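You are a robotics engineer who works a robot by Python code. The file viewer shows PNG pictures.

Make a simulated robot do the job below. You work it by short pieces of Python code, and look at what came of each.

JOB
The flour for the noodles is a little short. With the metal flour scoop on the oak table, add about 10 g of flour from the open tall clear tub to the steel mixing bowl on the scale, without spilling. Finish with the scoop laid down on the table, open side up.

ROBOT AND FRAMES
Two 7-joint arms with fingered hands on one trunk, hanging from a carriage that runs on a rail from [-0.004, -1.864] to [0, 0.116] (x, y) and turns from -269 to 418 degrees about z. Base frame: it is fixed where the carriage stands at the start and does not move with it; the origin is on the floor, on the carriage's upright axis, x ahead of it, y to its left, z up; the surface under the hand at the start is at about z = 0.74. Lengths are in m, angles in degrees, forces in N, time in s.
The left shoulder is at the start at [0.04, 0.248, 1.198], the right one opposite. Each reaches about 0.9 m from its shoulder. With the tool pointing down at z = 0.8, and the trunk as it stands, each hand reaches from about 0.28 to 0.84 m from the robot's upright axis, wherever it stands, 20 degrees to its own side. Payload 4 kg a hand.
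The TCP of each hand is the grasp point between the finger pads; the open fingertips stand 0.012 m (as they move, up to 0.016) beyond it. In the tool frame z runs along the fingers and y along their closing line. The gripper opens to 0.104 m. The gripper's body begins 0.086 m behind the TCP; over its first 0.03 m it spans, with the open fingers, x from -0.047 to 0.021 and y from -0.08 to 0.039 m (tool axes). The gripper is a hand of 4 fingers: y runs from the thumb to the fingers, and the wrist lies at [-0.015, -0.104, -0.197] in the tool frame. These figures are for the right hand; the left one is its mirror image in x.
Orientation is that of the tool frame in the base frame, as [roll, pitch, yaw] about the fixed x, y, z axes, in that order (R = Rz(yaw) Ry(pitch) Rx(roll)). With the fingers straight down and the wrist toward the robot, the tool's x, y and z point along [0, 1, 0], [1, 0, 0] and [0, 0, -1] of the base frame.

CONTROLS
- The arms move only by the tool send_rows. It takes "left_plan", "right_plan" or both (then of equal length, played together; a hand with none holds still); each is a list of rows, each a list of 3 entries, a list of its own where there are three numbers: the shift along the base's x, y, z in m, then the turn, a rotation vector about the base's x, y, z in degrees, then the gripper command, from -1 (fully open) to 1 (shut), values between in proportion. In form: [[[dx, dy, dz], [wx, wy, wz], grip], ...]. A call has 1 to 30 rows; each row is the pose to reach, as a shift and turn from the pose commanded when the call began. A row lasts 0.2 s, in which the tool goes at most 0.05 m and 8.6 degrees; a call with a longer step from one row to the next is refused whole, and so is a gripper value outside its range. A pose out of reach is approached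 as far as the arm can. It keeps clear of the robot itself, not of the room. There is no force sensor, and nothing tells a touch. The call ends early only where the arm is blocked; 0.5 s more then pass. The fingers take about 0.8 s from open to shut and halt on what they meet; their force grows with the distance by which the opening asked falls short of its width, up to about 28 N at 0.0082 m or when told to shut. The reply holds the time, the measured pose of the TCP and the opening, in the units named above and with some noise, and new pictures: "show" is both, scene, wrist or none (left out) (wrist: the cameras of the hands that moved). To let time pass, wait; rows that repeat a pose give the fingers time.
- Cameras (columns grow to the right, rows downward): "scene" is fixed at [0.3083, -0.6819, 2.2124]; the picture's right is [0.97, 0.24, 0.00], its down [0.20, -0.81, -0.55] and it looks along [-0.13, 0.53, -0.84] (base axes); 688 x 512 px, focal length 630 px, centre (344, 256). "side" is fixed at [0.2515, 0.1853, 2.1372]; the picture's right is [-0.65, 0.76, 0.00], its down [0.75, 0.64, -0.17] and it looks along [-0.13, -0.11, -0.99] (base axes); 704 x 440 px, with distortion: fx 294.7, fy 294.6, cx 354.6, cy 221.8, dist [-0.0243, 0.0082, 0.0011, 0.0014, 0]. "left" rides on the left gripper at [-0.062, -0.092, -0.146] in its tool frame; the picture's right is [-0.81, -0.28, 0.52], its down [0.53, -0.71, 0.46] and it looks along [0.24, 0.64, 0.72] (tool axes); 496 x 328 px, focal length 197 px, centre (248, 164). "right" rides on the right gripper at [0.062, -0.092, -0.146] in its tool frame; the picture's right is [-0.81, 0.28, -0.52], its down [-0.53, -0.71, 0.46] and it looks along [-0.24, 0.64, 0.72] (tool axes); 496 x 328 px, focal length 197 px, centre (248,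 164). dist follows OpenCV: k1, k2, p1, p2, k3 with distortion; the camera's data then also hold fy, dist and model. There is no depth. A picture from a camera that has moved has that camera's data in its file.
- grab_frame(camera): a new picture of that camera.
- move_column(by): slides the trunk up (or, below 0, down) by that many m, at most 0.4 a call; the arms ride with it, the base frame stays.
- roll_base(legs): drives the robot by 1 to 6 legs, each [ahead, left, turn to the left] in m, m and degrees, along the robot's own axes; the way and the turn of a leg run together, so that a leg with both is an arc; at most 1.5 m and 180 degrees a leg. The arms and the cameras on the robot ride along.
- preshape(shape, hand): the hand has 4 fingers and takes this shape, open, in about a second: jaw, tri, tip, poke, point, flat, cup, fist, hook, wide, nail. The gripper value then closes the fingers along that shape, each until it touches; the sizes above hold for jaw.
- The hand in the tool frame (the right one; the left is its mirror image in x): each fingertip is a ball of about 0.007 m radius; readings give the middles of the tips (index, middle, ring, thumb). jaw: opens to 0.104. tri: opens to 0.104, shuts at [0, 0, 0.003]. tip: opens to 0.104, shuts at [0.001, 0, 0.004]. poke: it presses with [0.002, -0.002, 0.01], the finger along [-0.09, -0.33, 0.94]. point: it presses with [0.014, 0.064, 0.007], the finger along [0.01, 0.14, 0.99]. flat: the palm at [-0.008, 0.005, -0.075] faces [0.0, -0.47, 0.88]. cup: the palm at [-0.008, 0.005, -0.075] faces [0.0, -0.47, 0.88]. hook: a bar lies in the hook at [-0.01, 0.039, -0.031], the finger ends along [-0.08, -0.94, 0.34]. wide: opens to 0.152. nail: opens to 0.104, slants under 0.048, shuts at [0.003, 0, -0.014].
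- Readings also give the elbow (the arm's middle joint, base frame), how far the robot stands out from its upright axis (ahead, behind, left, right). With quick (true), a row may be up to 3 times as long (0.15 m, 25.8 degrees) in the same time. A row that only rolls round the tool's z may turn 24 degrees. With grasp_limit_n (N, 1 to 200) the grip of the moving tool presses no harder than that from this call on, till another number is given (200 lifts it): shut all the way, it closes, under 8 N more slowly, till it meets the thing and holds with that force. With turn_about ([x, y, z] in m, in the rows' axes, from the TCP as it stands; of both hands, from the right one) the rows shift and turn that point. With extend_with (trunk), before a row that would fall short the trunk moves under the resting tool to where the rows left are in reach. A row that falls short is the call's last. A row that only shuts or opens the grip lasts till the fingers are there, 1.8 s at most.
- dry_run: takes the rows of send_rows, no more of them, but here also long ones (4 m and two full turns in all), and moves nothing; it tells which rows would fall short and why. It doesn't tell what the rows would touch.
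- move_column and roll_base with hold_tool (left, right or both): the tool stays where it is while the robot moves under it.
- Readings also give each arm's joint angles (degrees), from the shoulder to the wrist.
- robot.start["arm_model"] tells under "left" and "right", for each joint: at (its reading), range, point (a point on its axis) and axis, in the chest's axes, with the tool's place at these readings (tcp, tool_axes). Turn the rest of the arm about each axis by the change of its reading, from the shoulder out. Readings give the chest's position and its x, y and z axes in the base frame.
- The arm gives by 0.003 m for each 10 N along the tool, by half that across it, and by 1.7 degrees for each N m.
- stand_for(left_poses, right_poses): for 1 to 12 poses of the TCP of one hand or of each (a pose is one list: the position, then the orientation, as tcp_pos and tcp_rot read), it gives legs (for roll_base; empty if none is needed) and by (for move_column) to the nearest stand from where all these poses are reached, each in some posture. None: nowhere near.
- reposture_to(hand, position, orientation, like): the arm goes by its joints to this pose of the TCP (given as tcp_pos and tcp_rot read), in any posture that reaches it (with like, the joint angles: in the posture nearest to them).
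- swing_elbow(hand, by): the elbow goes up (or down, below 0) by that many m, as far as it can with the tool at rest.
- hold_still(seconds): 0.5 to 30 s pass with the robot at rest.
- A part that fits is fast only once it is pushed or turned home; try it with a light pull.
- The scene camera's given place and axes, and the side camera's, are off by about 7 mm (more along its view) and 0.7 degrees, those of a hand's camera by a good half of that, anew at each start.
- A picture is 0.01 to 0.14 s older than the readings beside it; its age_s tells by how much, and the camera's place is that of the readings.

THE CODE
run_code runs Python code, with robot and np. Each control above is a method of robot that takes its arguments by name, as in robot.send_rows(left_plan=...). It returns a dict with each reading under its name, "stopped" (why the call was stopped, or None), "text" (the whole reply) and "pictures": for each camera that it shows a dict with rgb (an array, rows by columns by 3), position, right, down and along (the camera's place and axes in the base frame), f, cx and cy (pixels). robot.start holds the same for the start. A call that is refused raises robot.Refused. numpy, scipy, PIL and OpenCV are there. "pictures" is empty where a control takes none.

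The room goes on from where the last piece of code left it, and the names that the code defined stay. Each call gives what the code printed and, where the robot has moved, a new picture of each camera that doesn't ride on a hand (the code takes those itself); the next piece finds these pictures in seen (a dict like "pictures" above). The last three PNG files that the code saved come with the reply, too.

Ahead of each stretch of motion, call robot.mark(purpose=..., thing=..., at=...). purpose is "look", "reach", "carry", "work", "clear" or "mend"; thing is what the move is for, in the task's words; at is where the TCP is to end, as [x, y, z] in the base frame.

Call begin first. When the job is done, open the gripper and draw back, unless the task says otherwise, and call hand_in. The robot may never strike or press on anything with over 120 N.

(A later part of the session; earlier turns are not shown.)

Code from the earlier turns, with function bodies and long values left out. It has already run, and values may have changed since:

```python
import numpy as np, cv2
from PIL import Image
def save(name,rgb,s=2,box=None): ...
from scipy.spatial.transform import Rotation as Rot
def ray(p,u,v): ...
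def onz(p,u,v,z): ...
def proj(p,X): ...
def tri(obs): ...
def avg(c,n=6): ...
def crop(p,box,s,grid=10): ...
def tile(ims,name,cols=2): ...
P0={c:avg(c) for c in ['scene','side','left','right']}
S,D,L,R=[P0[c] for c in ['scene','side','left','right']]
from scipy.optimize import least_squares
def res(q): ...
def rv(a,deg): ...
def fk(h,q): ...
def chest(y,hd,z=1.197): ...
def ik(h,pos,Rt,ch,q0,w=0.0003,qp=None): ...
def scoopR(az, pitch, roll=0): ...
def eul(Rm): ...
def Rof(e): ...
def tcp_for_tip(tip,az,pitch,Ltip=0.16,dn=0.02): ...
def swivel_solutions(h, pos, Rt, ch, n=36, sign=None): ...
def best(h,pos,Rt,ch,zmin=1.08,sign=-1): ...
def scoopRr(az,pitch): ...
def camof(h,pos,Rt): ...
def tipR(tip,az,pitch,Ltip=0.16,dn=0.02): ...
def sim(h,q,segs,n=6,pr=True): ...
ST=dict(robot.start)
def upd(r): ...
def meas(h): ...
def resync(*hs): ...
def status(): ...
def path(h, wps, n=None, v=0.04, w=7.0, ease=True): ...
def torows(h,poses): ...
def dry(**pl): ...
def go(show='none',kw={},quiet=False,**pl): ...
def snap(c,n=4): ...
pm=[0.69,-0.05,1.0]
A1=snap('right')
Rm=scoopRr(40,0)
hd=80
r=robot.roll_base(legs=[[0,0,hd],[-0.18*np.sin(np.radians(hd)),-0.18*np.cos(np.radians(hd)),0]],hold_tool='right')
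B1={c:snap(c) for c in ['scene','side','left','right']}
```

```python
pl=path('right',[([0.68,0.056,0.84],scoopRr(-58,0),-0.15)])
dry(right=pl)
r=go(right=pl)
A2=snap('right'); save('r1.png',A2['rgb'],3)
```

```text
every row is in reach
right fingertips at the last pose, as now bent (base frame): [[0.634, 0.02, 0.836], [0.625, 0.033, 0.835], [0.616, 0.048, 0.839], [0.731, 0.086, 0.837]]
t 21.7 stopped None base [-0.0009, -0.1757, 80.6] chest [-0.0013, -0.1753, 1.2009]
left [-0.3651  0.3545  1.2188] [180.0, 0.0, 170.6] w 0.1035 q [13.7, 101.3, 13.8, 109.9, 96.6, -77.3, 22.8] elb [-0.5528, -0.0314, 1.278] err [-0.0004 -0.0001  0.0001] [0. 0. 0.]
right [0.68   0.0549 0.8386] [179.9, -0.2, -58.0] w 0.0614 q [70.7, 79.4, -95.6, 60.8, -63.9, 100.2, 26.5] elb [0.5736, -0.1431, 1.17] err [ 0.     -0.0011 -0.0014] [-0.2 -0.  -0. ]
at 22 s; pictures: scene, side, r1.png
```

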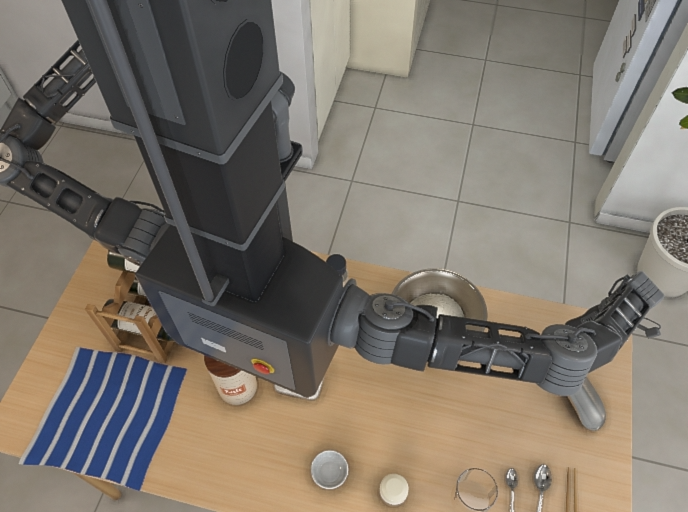

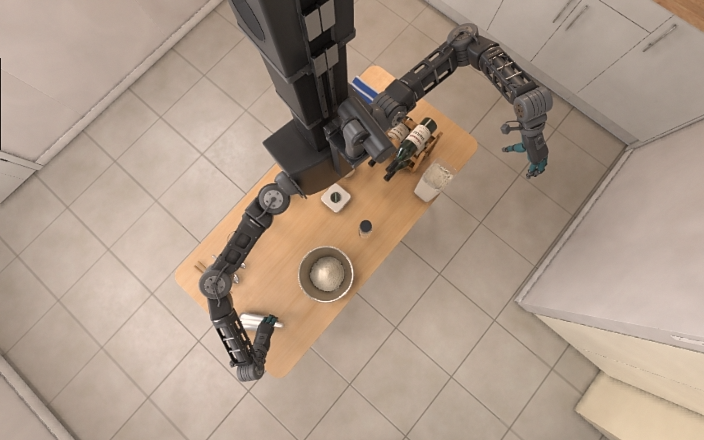

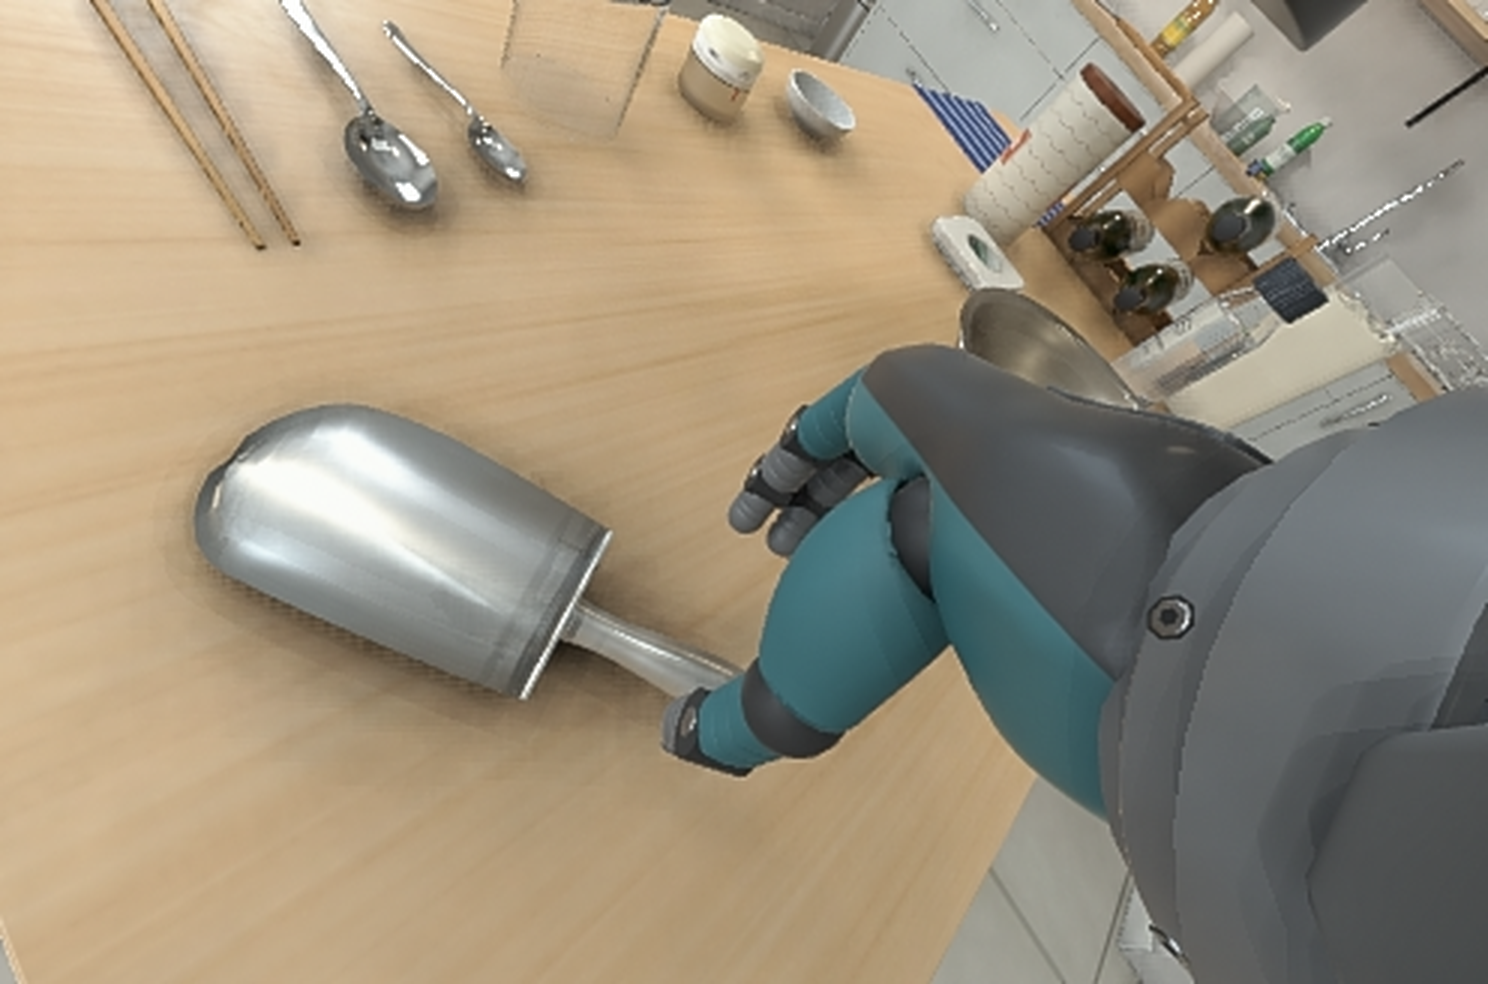

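```python
tile([crop(A2,(160,165,260,245),7),crop(A2,(70,30,190,100),5.8),crop(B1['right'],(220,180,310,270),6.2),crop(R,(190,230,280,320),6.2)],'a.png')
tile([crop(P0['scene'],(490,450,590,512),7),crop(B1['side'],(205,240,265,300),9),crop(A2,(380,70,496,160),6),crop(P0['side'],(205,240,265,300),9)],'b.png')
print(ST['right_fingertips'])
p,Rm=meas('right'); print(proj(A2,p+np.array(ST['right_fingertips'])@Rm.T))
```

```text
[[0.0062, 0.0368, 0.004], [-0.0106, 0.0385, 0.0035], [-0.0272, 0.0377, -0.0003], [-0.0006, -0.038, 0.003]]
[[250.9652 170.5957]
 [264.3166 177.4555]
 [278.4286 184.5495]
 [233.9016 242.8991]]
at 22 s; pictures: a.png, b.png
```

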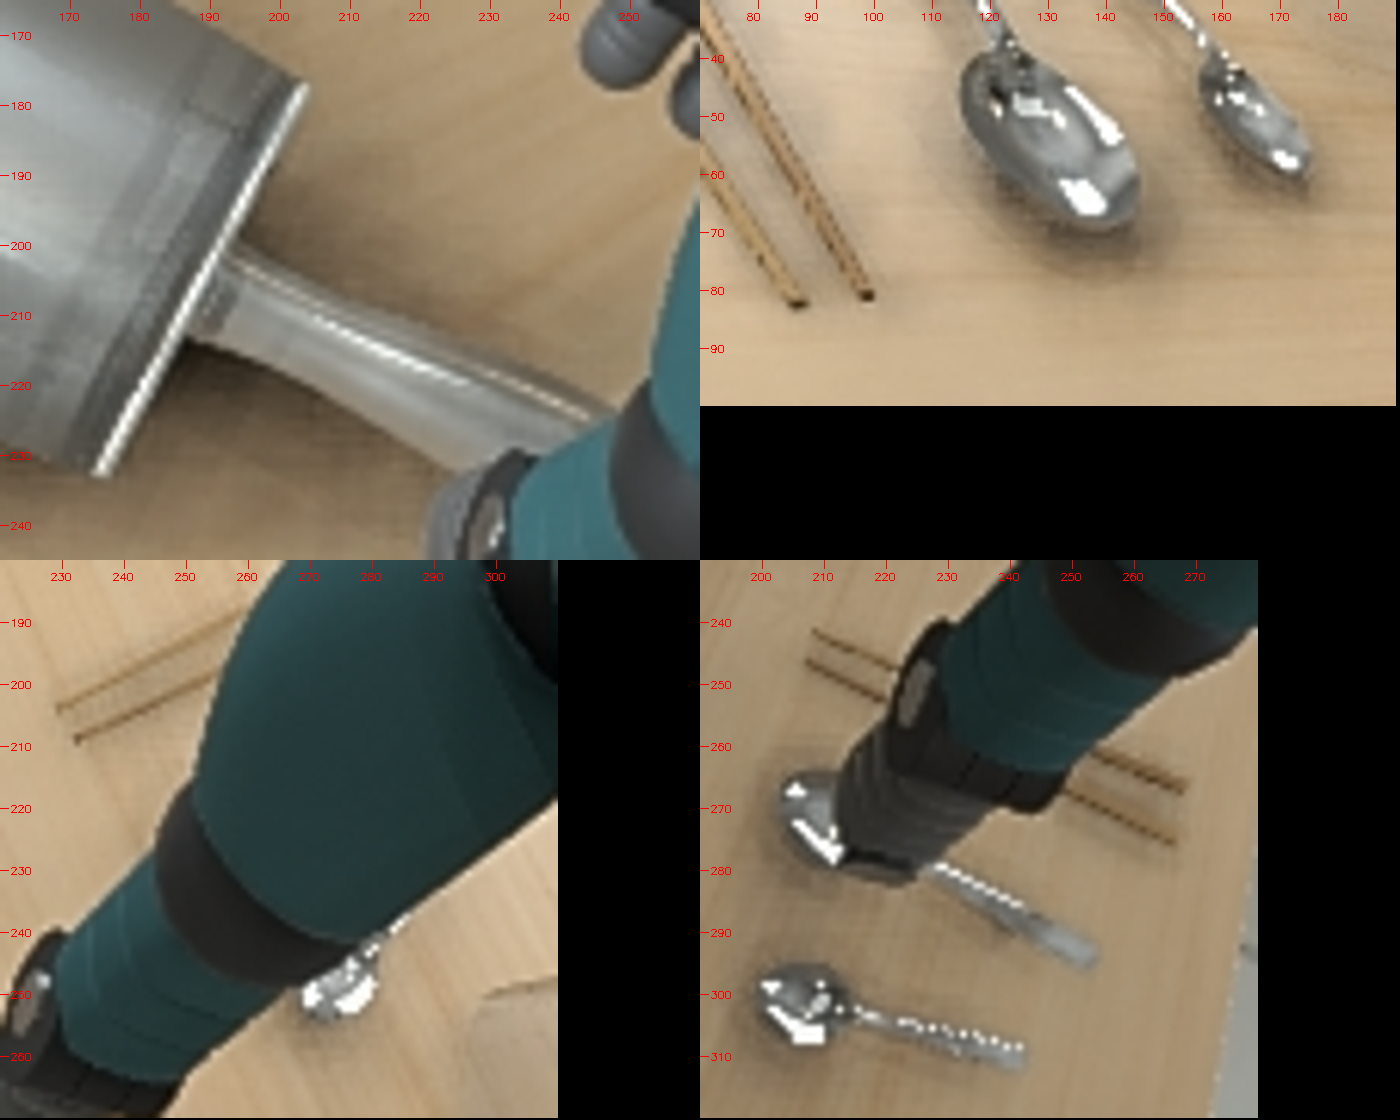

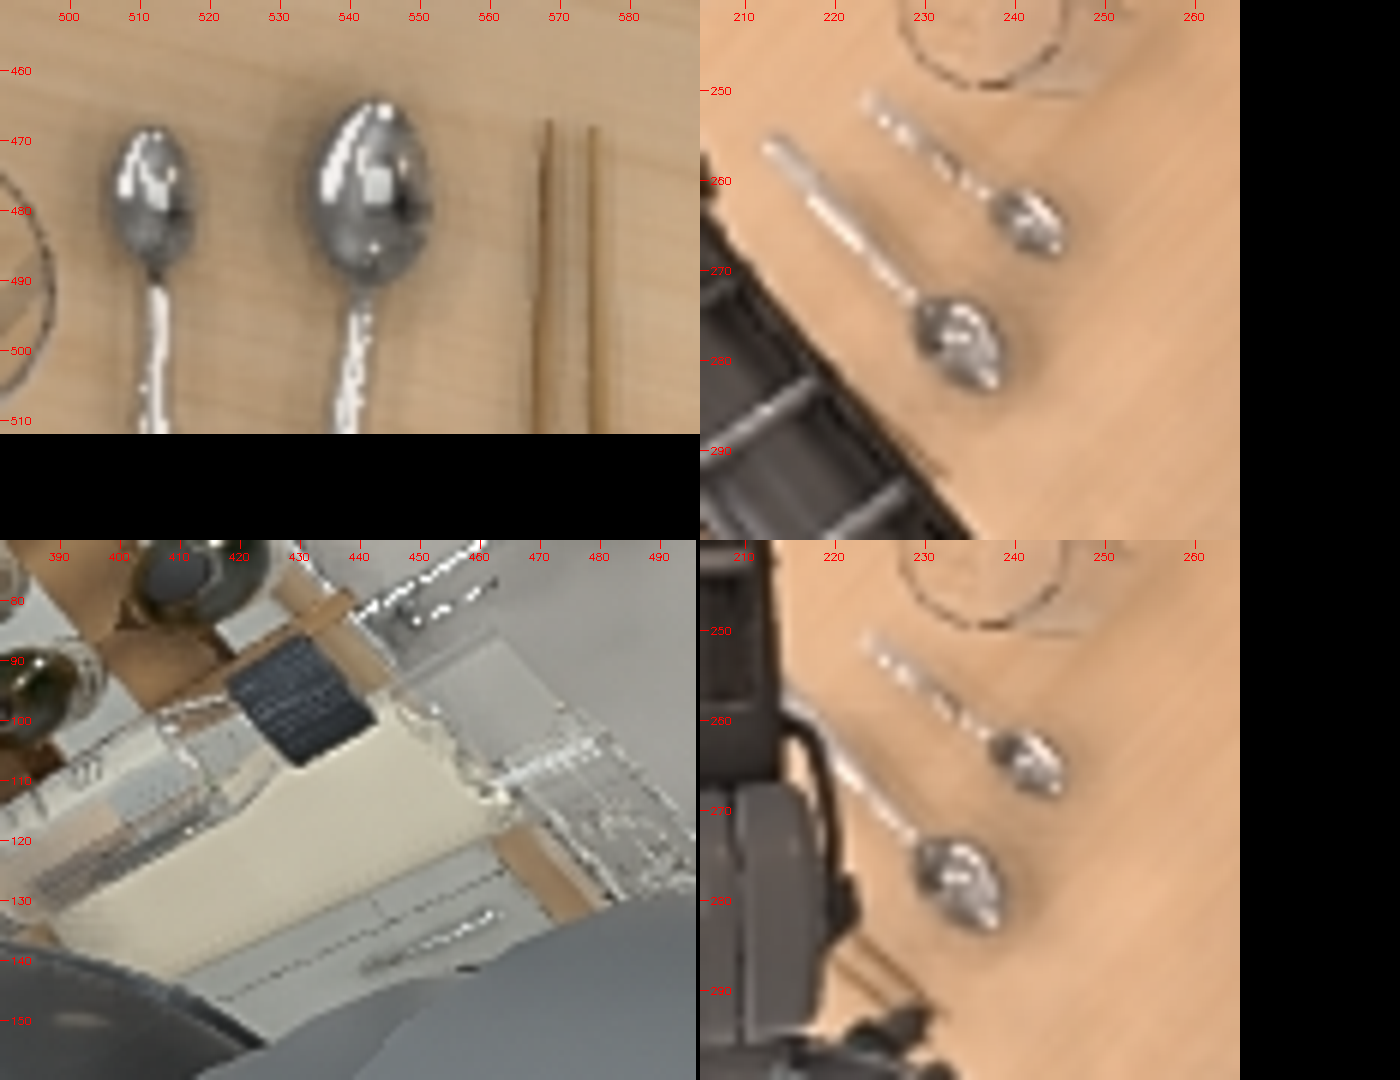

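```python
RB=B1['right']; LB=B1['left']
OBS={
'A':[(S,583.5,373.2),(D,264.5,331.3),(L,412,109.5),(R,139.5,201),(RB,118,246.3),(A1,114,246.8),(A2,174.3,233)],
'B':[(S,560.5,380.2),(D,265.6,315.8),(L,444,109.6),(R,139.5,226.3),(RB,158,268),(A1,154.3,269),(A2,203.7,176.8)],
'ch1':[(S,574.7,467.7),(R,208.2,241.5),(RB,229,204.3),(A2,87,82.3)],
'ch2':[(S,568.4,466.8),(R,207.2,246.2),(RB,232,209.2),(A2,99,81),(B1['side'],232.5,292.7)],
'hend':[(S,555.5,349),(D,281.7,325.4),(L,417.5,132.5),(R,102,218),(RB,92.3,318.5),(A1,87,320.7)],
'hole':[(S,203.8,192.5),(D,448.8,176.7),(LB,416,301)],
'cap':[(S,336.5,263),(D,365.7,226),(A2,436.2,92.5)],
'sp_end':[(D,223.3,250.7),(R,242.7,310.3),(A2,129,8)],
}
KNOWN=[(A2,meas('right')[0]+meas('right')[1]@np.array(ST['right_fingertips'][0]),248.3,171.3)]
CAMS=['scene','side','left','right']; CE={c:np.zeros(6) for c in CAMS}
def cor(p,e=None):
    e=CE[p['cam']] if e is None else e
    Rc=np.stack([p['right'],p['down'],p['along']],1); Rn=Rc@Rot.from_rotvec(e[3:]).as_matrix()
    q=dict(p); q['position']=p['position']+Rc@e[:3]; q['right'],q['down'],q['along']=Rn.T; return q
def ba(extra=None):
    names=list(OBS); X0=np.array([tri([(cor(p),u,v) for p,u,v in OBS[n]])[0] for n in names])
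    def f(x):
        E={c:x[6*i:6*i+6] for i,c in enumerate(CAMS)}; X=x[24:].reshape(-1,3); o=[]
        for n,Xi in zip(names,X):
            for p,u,v in OBS[n]: o+=list((proj(cor(p,E[p['cam']]),Xi)[0]-[u,v])/0.7)
        for p,Xi,u,v in KNOWN: o+=list((proj(cor(p,E[p['cam']]),Xi)[0]-[u,v])/1.0)
        for c in CAMS:
            k=1 if c in('scene','side') else 0.55
            o+=list(E[c][:3]/(0.006*k))+list(E[c][3:]/np.radians(0.55*k))
        return np.array(o)
    s=least_squares(f,np.r_[np.concatenate([CE[c] for c in CAMS]),X0.ravel()],loss='soft_l1',f_scale=2,x_scale=0.01)
    for i,c in enumerate(CAMS): CE[c]=s.x[6*i:6*i+6]; print(c,CE[c][:3],np.degrees(CE[c][3:]).round(2))
    PT=dict(zip(names,s.x[24:].reshape(-1,3)))
    for n in names: print(n,PT[n],[ (proj(cor(p),PT[n])[0]-[u,v]).round(1).tolist() for p,u,v in OBS[n]])
    for p,Xi,u,v in KNOWN: print('known',(proj(cor(p),Xi)[0]-[u,v]).round(1))
    return PT
PT=ba()
print(np.linalg.norm(PT['A']-PT['B']),(PT['A']+PT['B'])/2)
```

```text
scene [-0.0012 -0.0003 -0.0031] [ 0.1  -0.16 -0.01]
side [-0.0018  0.0008 -0.002 ] [-0.43 -0.44 -0.01]
left [ 0.0011 -0.0009 -0.001 ] [ 0.07  0.13 -0.05]
right [ 0.0036 -0.0001 -0.0025] [-0.01 -0.35  0.15]
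A [0.7273 0.0421 0.7693] [[0.4, 0.1], [-0.7, -0.2], [0.1, 0.0], [0.1, 0.5], [-0.5, 0.5], [0.4, -0.3], [0.1, 0.2]]
B [0.6704 0.0034 0.7809] [[0.2, 0.5], [-0.2, -0.1], [0.4, -0.2], [0.8, 0.1], [-0.9, 0.7], [0.2, -0.3], [0.2, 0.1]]
ch1 [ 0.7228 -0.1854  0.7447] [[-0.1, -0.0], [-0.0, 0.0], [-0.2, 0.0], [-0.1, -0.1]]
ch2 [ 0.7089 -0.1872  0.7446] [[-0.1, 0.2], [-0.4, 0.1], [-0.1, 0.2], [-0.1, -0.2], [0.1, 0.4]]
hend [0.653  0.0889 0.7761] [[-0.4, -0.7], [0.6, 0.1], [-0.5, 0.2], [-0.4, -0.8], [-0.2, 0.6], [1.1, -0.9]]
hole [-0.2962  0.2247  0.9444] [[-0.2, 0.1], [0.2, 0.2], [0.1, -0.1]]
cap [0.0925 0.0932 0.9535] [[0.1, -0.1], [-0.1, -0.4], [-0.0, 0.1]]
sp_end [ 0.5976 -0.3585  0.7441] [[0.1, 0.2], [-0.3, 0.3], [-0.2, -0.1]]
known [ 0.5 -0.7]
0.06973675187266501 [0.6989 0.0227 0.7751]
at 22 s; pictures: none, as the robot has not moved
```

```python
O=(PT['A']+PT['B'])/2
lines=[(RB,[(137.3,260.5),(114.8,289.5),(92.3,318.5)]),(A2,[(191.8,206.2),(228.5,224.8)]),(R,[(140,215.7),(102,218)]),(L,[(427.3,111),(417.5,132.5)]),(S,[(569.7,376),(555.5,349)])]
def f(x):
    a=np.array([x[0],0.025,x[1]]); b=np.array([x[2],0.089,x[3]]); o=[]
    for p,l in lines:
        pa,pb=proj(cor(p),[a,b]); n=np.array([-(pb-pa)[1],(pb-pa)[0]]); n/=np.linalg.norm(n)
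        o+=[(np.array(q)-pa)@n for q in l]
    return o
s=least_squares(f,[0.7,0.77,0.653,0.776]); print(s.x,s.fun.round(1))
a=np.array([s.x[0],0.025,s.x[1]]); b=np.array([s.x[2],0.089,s.x[3]]); d=(a-b)/np.linalg.norm(a-b)
print('az',np.degrees(np.arctan2(d[1],d[0])),'pitch',np.degrees(np.arcsin(-d[2])),'len',np.linalg.norm(a-b))
lat=(PT['A']-PT['B'])/np.linalg.norm(PT['A']-PT['B']); print('lat',lat,lat@d, np.degrees(np.arctan2(lat[1],lat[0]))-90)
# outline of the scoop's rim in three views
tile([crop(A2,(55,120,215,245),6,10),crop(RB,(110,185,200,275),8)],'a.png',1)
```

```text
[0.6954 0.765  0.6538 0.7691] [-0.6 -0.5 -0.4  0.1  0.6 -0.5 -0.4  0.7 -0.2  0.6  1. ]
az -56.93436923966313 pitch 3.1089036022526138 len 0.07648066952162702
lat [ 0.8154  0.5548 -0.1654] -0.011058719522531865 -55.7688650478205
at 22 s; pictures: a.png
```

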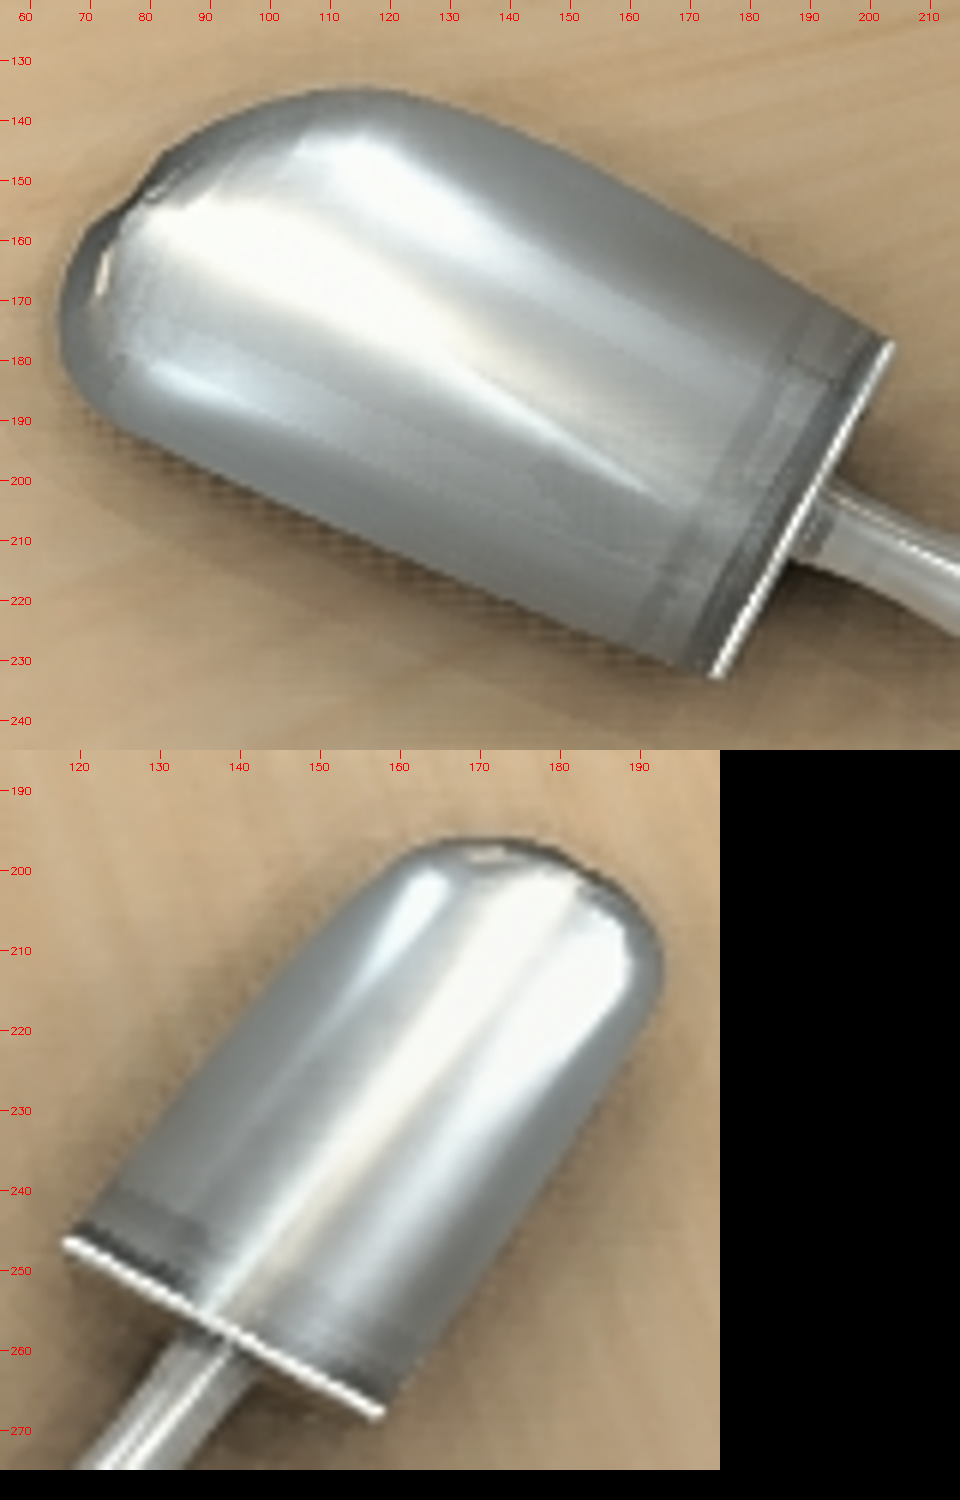

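```python
from scipy.interpolate import CubicSpline
outl=[(A2,[(190,169),(170,157.5),(150,146.5),(130,137.5),(115,134.5),(100,137),(90,141.5),(82,147.5),(76,154.5),(69,160),(65,171),(67,181),(73,190),(90,198.5),(110,207),(140,220)]),
(RB,[(130,232),(145,213.5),(157,200.5),(164,196.7),(172,195.8),(180,198),(187,202.5),(191.5,207),(193,213),(190,220),(180,235),(170,250)]),
(S,[(592,386),(600,400),(605,412),(605.5,418),(603,425),(599,429.5),(594,431),(588,429),(583,424),(576,411),(568,395)]),
(L,[(416,99),(421,90),(426,84.5),(435,82.5),(443,81),(450,80),(455,80.5),(457.5,82.5),(453,92),(448,102)]),
(R,[(155,199.8),(168,199),(176,200.5),(183,205),(186.7,212),(186,218),(181,222.5),(170,224),(155,225.3)])]
def rim(x,n=241):
    w1,n1,w2,n2,s3,w3,n3,s4,w4,n4,s5,n5=x
    h=np.array([[0,0.0349,0],[0.04,w1,n1],[0.08,w2,n2],[s3,w3,n3],[s4,w4,n4]])
    c=np.vstack([h,[[s5,0,n5]],h[::-1]*[1,-1,1]]); t=np.r_[0,np.cumsum(np.linalg.norm(np.diff(c,axis=0),axis=1))]
    return CubicSpline(t,c)(np.linspace(0,t[-1],n))
def dist2poly(q,pl):
    a=pl[:-1];b=pl[1:];d=b-a;t=np.clip(((q-a)*d).sum(1)/((d*d).sum(1)+1e-12),0,1);e=q-(a+d*t[:,None]);k=np.argmin((e*e).sum(1))
    return np.linalg.norm(e[k])*np.sign(d[k,0]*e[k,1]-d[k,1]*e[k,0])
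def frame(lat,pitch):
    s=np.cross(lat,[0,0,1]); s/=np.linalg.norm(s); s=rv(lat,pitch)@s; return np.stack([s,lat,np.cross(s,lat)],1)
x0=np.array([0.034,-0.001,0.033,-0.004,0.107,0.029,-0.012,0.122,0.017,-0.022,0.127,-0.026])
def f(x):
    Rs=rv([0,0,1],x[12])@frame(lat,0); X=O+rim(x[:12])@Rs.T; o=[]
    for p,l in outl:
        pl=proj(cor(p),X); o+=[dist2poly(np.array(q),pl) for q in l]
    return np.r_[o,(x[:12]-x0)/0.01]
s=least_squares(f,np.r_[x0,0],x_scale=np.r_[[0.002]*12,1]); print(s.x, np.abs(s.fun).max(), s.fun.std())
RIMx=s.x[:12]; Rs0=rv([0,0,1],s.x[12])@frame(lat,0); print(Rs0,eul(Rs0)); print(rim(RIMx,21)[:11]); print('tip',O+Rs0@rim(RIMx,21)[10])
print('handle in scoop frame',Rs0.T@(a-O),Rs0.T@(b-O),Rs0.T@(PT['hend']-O))
```

```text
[ 0.0363 -0.001   0.0368 -0.004   0.1061  0.0337 -0.0118  0.1256  0.0149 -0.0229  0.1288 -0.0279 -0.1937] 1.02111445736095 0.393966935864093
[[ 0.5597  0.8173  0.1371]
 [-0.8287  0.552   0.0926]
 [ 0.     -0.1654  0.9862]] [ -9.5223   0.     -55.9626]
[[ 0.      0.0349  0.    ]
 [ 0.0153  0.0355 -0.0009]
 [ 0.0305  0.036  -0.0011]
 [ 0.0458  0.0364 -0.001 ]
 [ 0.0611  0.0367 -0.0016]
 [ 0.0763  0.0368 -0.0033]
 [ 0.0914  0.0366 -0.0068]
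 [ 0.1056  0.0339 -0.0116]
 [ 0.1177  0.0261 -0.017 ]
 [ 0.1259  0.0142 -0.0232]
 [ 0.1288  0.     -0.0279]]
tip [ 0.7671 -0.0866  0.7476]
handle in scoop frame [-0.0038  0.0001 -0.0102] [-0.0802  0.0007 -0.0059] [-0.0805 -0.0011  0.0008]
at 22 s; pictures: none, as the robot has not moved
```

```python
F=np.diag([1.,-1,-1])
Rg=Rs0@F; pg=O+Rs0@np.array([-0.042,0,-0.005]); print(pg,eul(Rg))
pl=path('right',[(pg+Rs0@np.array([0,0,0.03]),Rg,0.0),(pg,Rg,0.1)],v=0.018)
r=dry(right=pl)
print(ik('right',pg,Rg,chest(-0.1757,80.6,1.2),ST['right_joint angles'])[:3])
if 'every row is in reach' in r['text']:
    robot.mark(purpose='reach',thing='metal flour scoop',at=list(map(float,pg)))
    r=go(right=pl)
    A3=snap('right')
    def overlay(p,curves,s=3,box=None):
        box=box or (0,0,p['rgb'].shape[1],p['rgb'].shape[0]); a=crop(p,box,s,20).copy()
        for X,col in curves:
            uv=(proj(cor(p),X)-box[:2])*s
            if len(uv)>1: cv2.polylines(a,[np.round(uv*16).astype(np.int32)],False,col,1,cv2.LINE_AA,4)
            else: cv2.circle(a,tuple(uv[0].round().astype(int)),4,col,1)
        return a
    Image.fromarray(overlay(A3,[(O+rim(RIMx)@Rs0.T,(255,0,0)),(np.array([a,b]),(0,255,0))],4,(0,60,330,300))).save('a.png')
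```

```text
[0.6747 0.0571 0.7702] [170.4777   0.     -55.9626]
every row is in reach
right fingertips at the last pose, as now bent (base frame): [[0.648, 0.031, 0.771], [0.637, 0.044, 0.772], [0.629, 0.058, 0.775], [0.706, 0.077, 0.76]]
(array([ 60.3381,  60.7427, -95.9912,  31.4307, -59.2864, 107.0681,  11.5606]), np.float64(0.0006018364002305147), np.float64(7.93193029361754))
t 23.1 stopped None base [-0.0009, -0.1757, 80.6] chest [-0.0013, -0.1753, 1.2009]
left [-0.3651  0.3545  1.2188] [180.0, 0.0, 170.6] w 0.1035 q [13.7, 101.3, 13.8, 109.9, 96.6, -77.3, 22.8] elb [-0.5528, -0.0314, 1.278] err [-0.0004 -0.0001  0.0001] [0. 0. 0.]
right [0.6758 0.0572 0.7697] [170.4, -0.1, -56.0] w 0.0471 q [60.3, 60.0, -97.1, 29.9, -58.6, 107.1, 10.7] elb [0.5398, -0.0579, 1.1063] err [ 0.0011  0.0001 -0.0005] [-0.1  0.  -0. ]
at 23 s; pictures: scene, side, a.png
```

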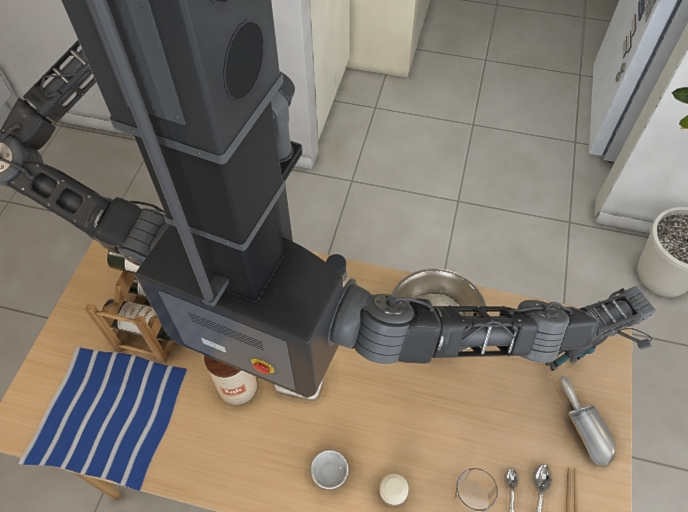

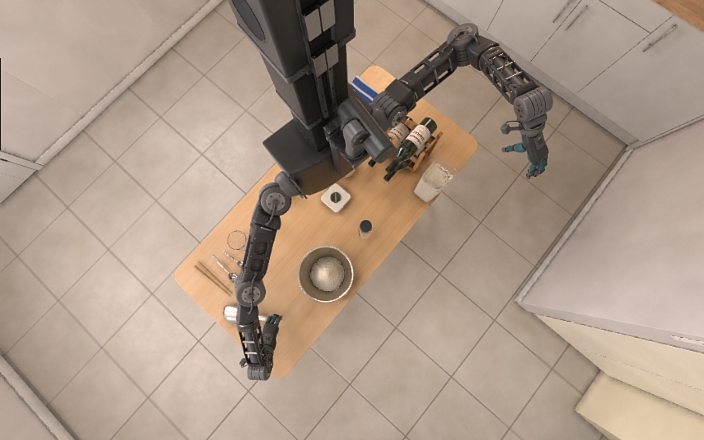

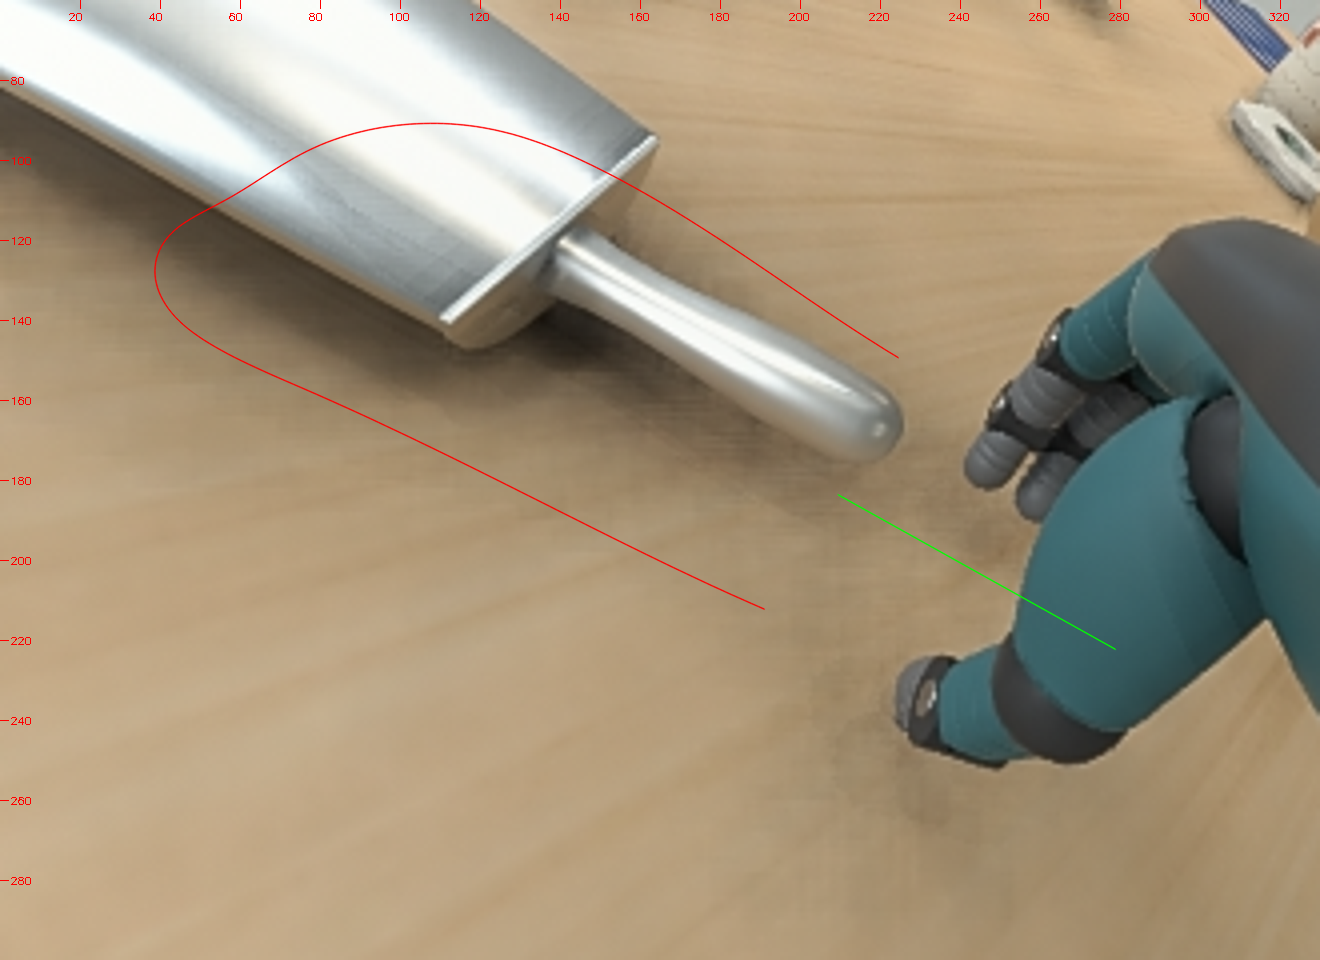

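```python
C1={c:snap(c) for c in ['scene','side','right']}
print(ST['time'],r['text'][-600:])
tile([crop(C1['scene'],(520,340,640,512),5),crop(P0['scene'],(520,340,640,512),5),crop(C1['side'],(190,255,300,350),6)],'a.png',3)
Image.fromarray(crop(C1['right'],(0,0,300,220),4.5,20)).save('b.png')
```

```text
23.1 
right_gripper_width: 0.0471
right_shape: jaw
right_fingertips: [[0.0062, 0.0312, 0.0043], [-0.0115, 0.0312, 0.0043], [-0.0269, 0.0327, -0.0009], [0.0001, -0.0309, 0.0033]]
right_joint angles: [60.3, 60.0, -97.1, 29.9, -58.6, 107.1, 10.7]
right_elbow: [0.5398, -0.0579, 1.1063]
right joints allow a turn about the tool's z of: [140.0, -200.0]
trunk travel left (down, up): [-0.403, 0.36]
robot x, y, heading: [-0.0009, -0.1757, 80.6]
stands out: [0.54, 0.094, 0.637, 0.787]
chest position: [-0.0013, -0.1753, 1.2009]
chest axes: [[0.1624, 0.9867, 0.0001], [-0.9867, 0.1624, 0.0], [0.0, -0.0001, 1.0]]
at 23 s; pictures: a.png, b.png
```

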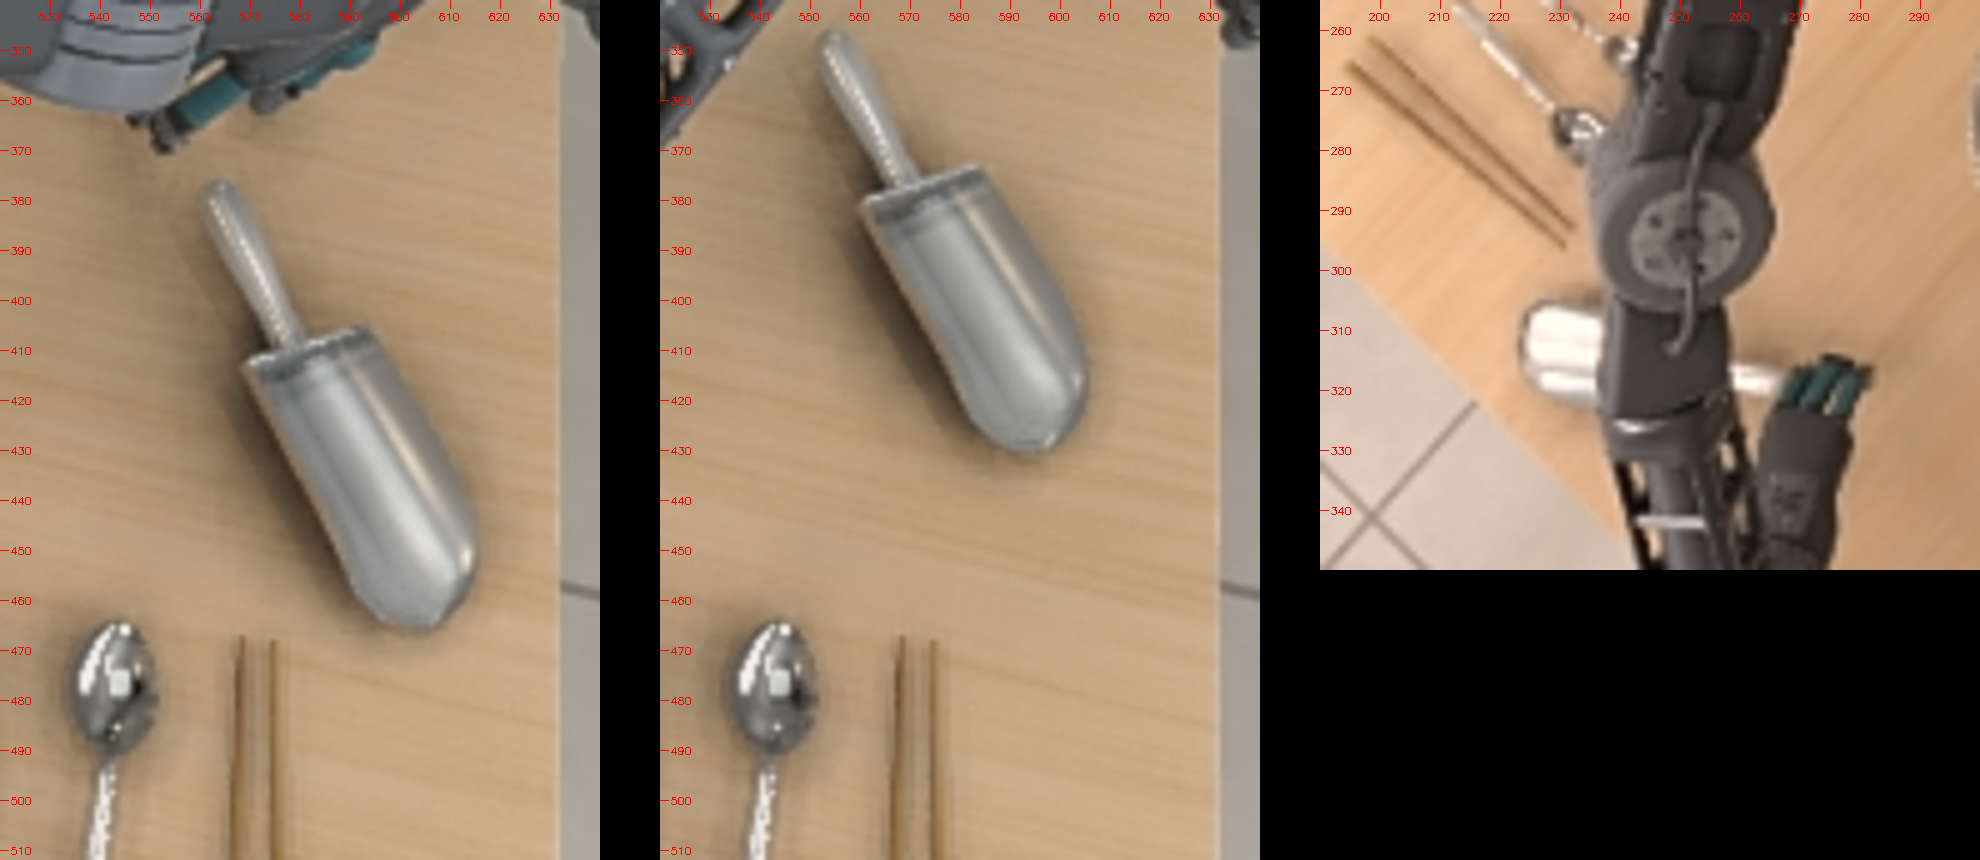

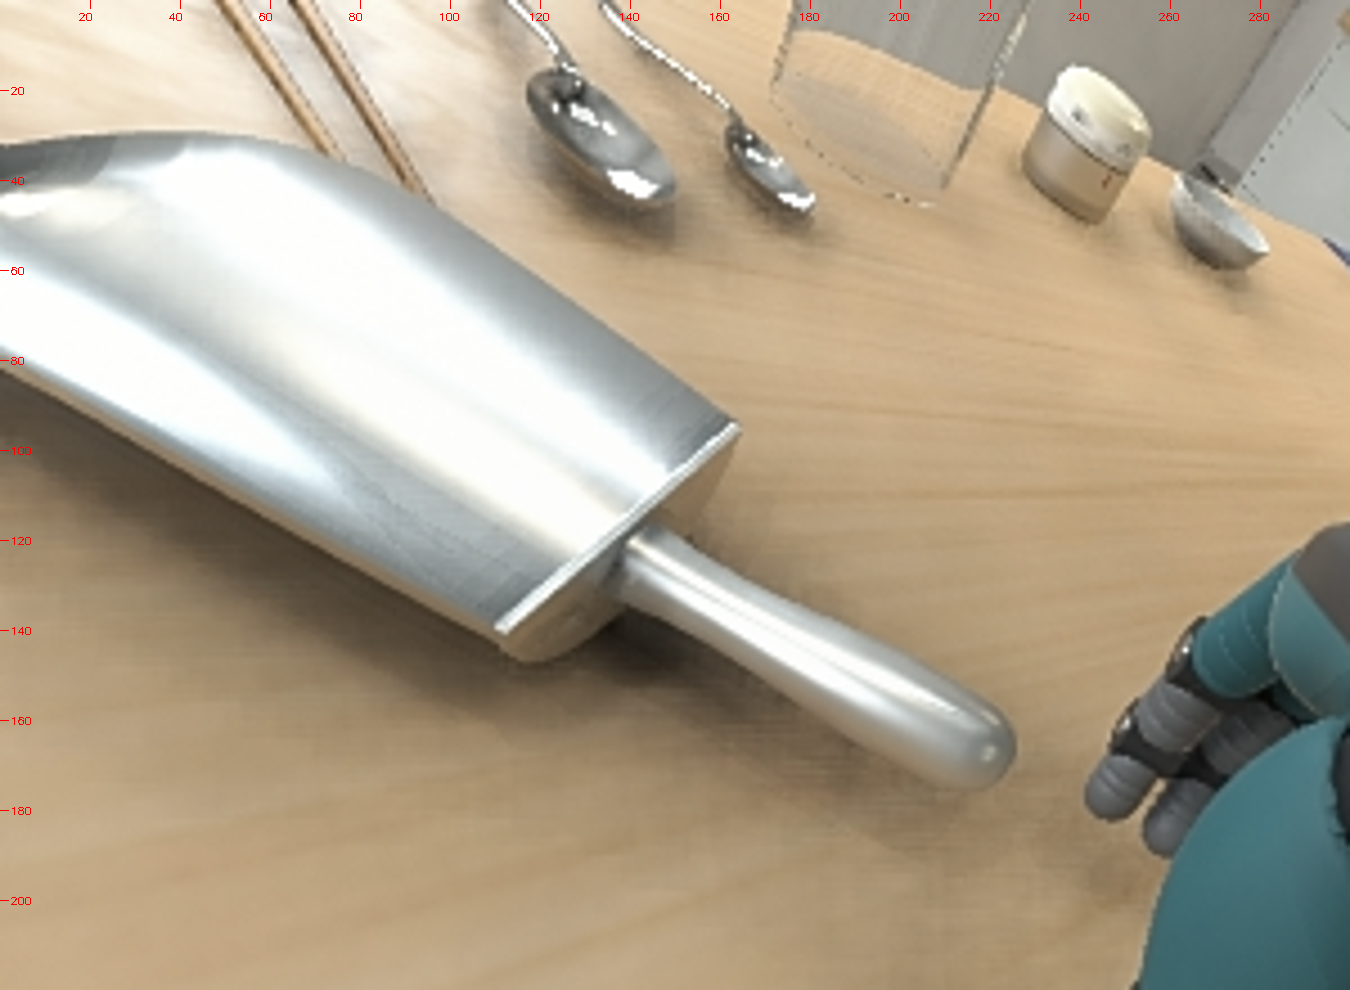

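```python
RIM=rim(RIMx)
def fitpose(O0,R0_,corners,outl,extra=None,prior=None):
    def f(x):
        Oo=O0+x[:3]; Rs=Rot.from_rotvec(x[3:]).as_matrix()@R0_; o=[]
        for p,loc,uv in corners: o+=list(proj(cor(p),Oo+Rs@np.array(loc))[0]-uv)
        for p,l in outl:
            pl=proj(cor(p),Oo+RIM@Rs.T); o+=[dist2poly(np.array(q),pl) for q in l]
        if prior is not None: o+=list(x/prior)
        return np.array(o)
    s=least_squares(f,np.zeros(6),x_scale=0.01); print('res',s.fun.round(1))
    return O0+s.x[:3],Rot.from_rotvec(s.x[3:]).as_matrix()@R0_
cA=[0,0.0349,0];cB=[0,-0.0349,0]
cr=C1['right'];cs=C1['scene']
O1,Rs1=fitpose(O+[0.02,-0.07,0],Rs0,[(cr,cA,(110.7,140)),(cr,cB,(163.7,94.3)),(cs,cA,(592.5,405)),(cs,cB,(569.3,412.3))],
 [(cr,[(140,76),(120,61),(100,47),(80,37),(60,31.5),(40,29),(20,29.7),(2,32)]),(cs,[(603,421),(612,438),(615.7,450),(613,460),(609,464.5),(603,466.3),(596,464),(590,457),(580,436)])])
print(O1,O1-O,eul(Rs1),eul(Rs0))
hl=np.array([[-0.0038,0,-0.0102],[-0.0802,0,-0.004]])
Image.fromarray(overlay(cr,[(O1+RIM@Rs1.T,(255,0,0)),(O1+hl@Rs1.T,(0,255,0))],4.5,(0,0,300,220))).save('a.png')
```

```text
res [-0.1 -1.3  0.7 -0.4  0.4  0.3 -0.5  0.4 -0.8 -1.3 -1.8 -0.8  1.2  1.7  1.3 -1.7 -0.5 -0.4 -1.  -1.1 -1.3 -0.6 -1.  -0.6 -0.7]
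[ 0.7227 -0.0534  0.7736] [ 0.0239 -0.0761 -0.0015] [ -9.7409  -0.6996 -56.9691] [ -9.5223   0.     -55.9626]
at 23 s; pictures: a.png
```

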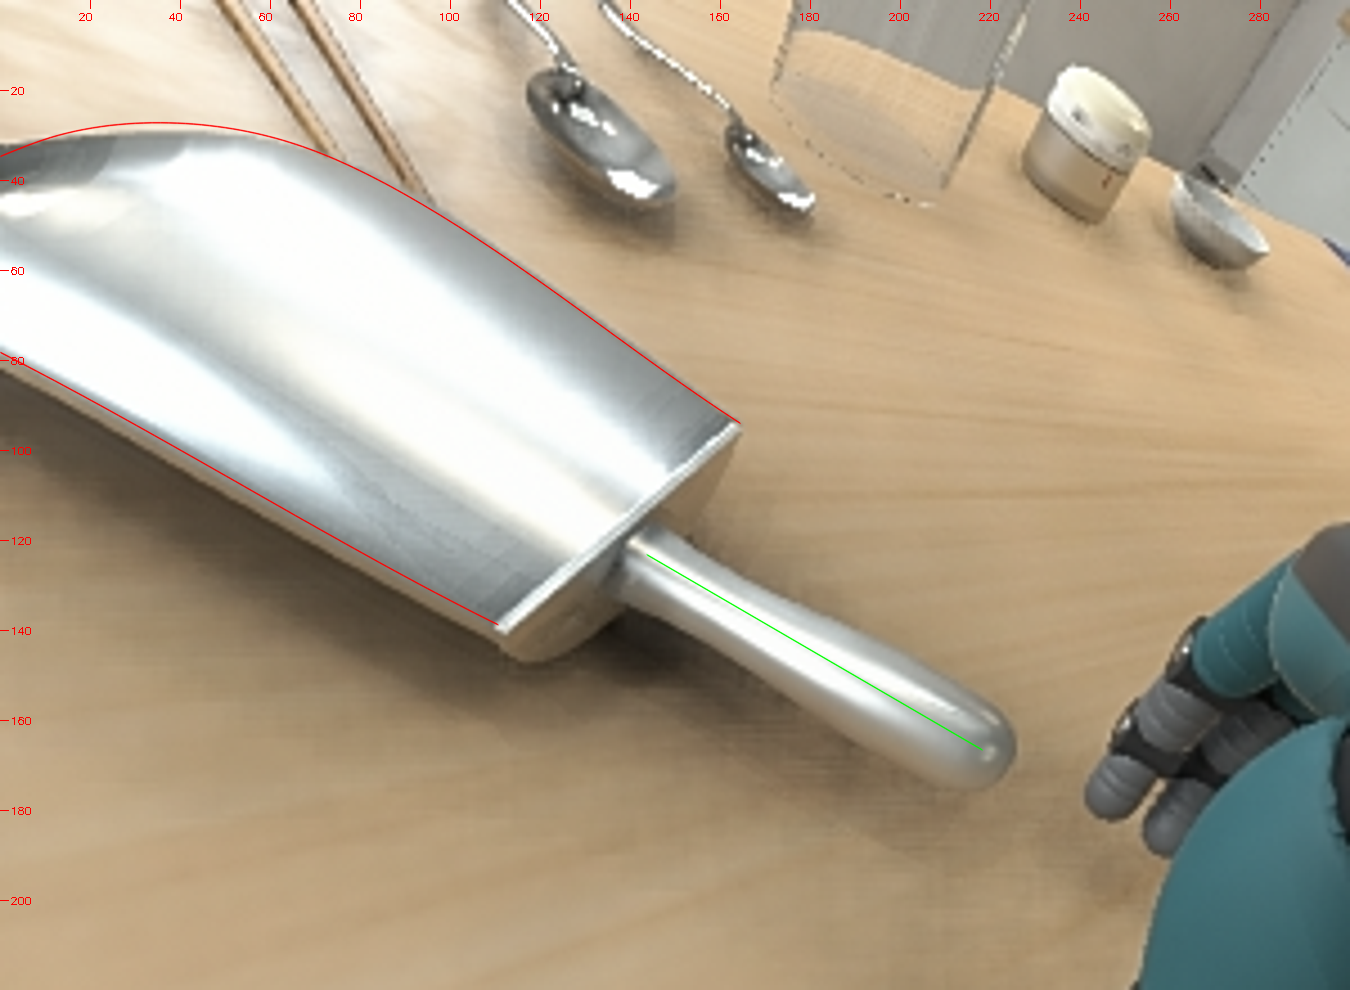

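```python
Rs1=rv([0,0,1],-0.6)@Rs0; O1[2]=0.7745
Rg=Rs1@F; pg=O1+Rs1@np.array([-0.042,0,-0.0065]); print(pg)
w1=pg+Rs1@np.array([-0.058,0,0.003])
pl=path('right',[(w1,Rg,0.1),(pg,Rg,0.1)],v=0.016)
print([(Rs1.T@(p-O1)).round(3).tolist() for p,_,_ in pl])
r=dry(right=pl)
if 'every row is in reach' in r['text']:
    robot.mark(purpose='mend',thing='metal flour scoop',at=list(map(float,pg)))
    r=go(right=pl)
    A4=snap('right')
    Image.fromarray(overlay(A4,[(O1+RIM@Rs1.T,(255,0,0)),(O1+hl@Rs1.T,(0,255,0))],4,(0,60,330,300))).save('a.png')
```

```text
[ 0.6987 -0.019   0.7681]
[[-0.116, 0.016, -0.001], [-0.106, 0.005, -0.003], [-0.094, -0.003, -0.004], [-0.081, -0.007, -0.005], [-0.065, -0.007, -0.006], [-0.049, -0.002, -0.006], [-0.042, 0.0, -0.007]]
every row is in reach
right fingertips at the last pose, as now bent (base frame): [[0.676, -0.042, 0.768], [0.667, -0.028, 0.768], [0.658, -0.014, 0.772], [0.724, -0.003, 0.759]]
t 25.1 stopped None base [-0.0009, -0.1757, 80.6] chest [-0.0013, -0.1754, 1.2009]
left [-0.3651  0.3544  1.2187] [180.0, 0.0, 170.6] w 0.1035 q [13.7, 101.3, 13.8, 109.9, 96.6, -77.3, 22.8] elb [-0.5528, -0.0314, 1.278] err [-0.0004 -0.0002  0.    ] [0. 0. 0.]
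right [ 0.6995 -0.0217  0.7669] [170.4, -0.1, -56.5] w 0.0471 q [55.9, 71.3, -96.9, 39.9, -57.8, 103.5, 7.7] elb [0.5623, -0.1181, 1.1248] err [ 0.0008 -0.0027 -0.0012] [-0.1  0.   0.1]
at 25 s; pictures: scene, side, a.png
```

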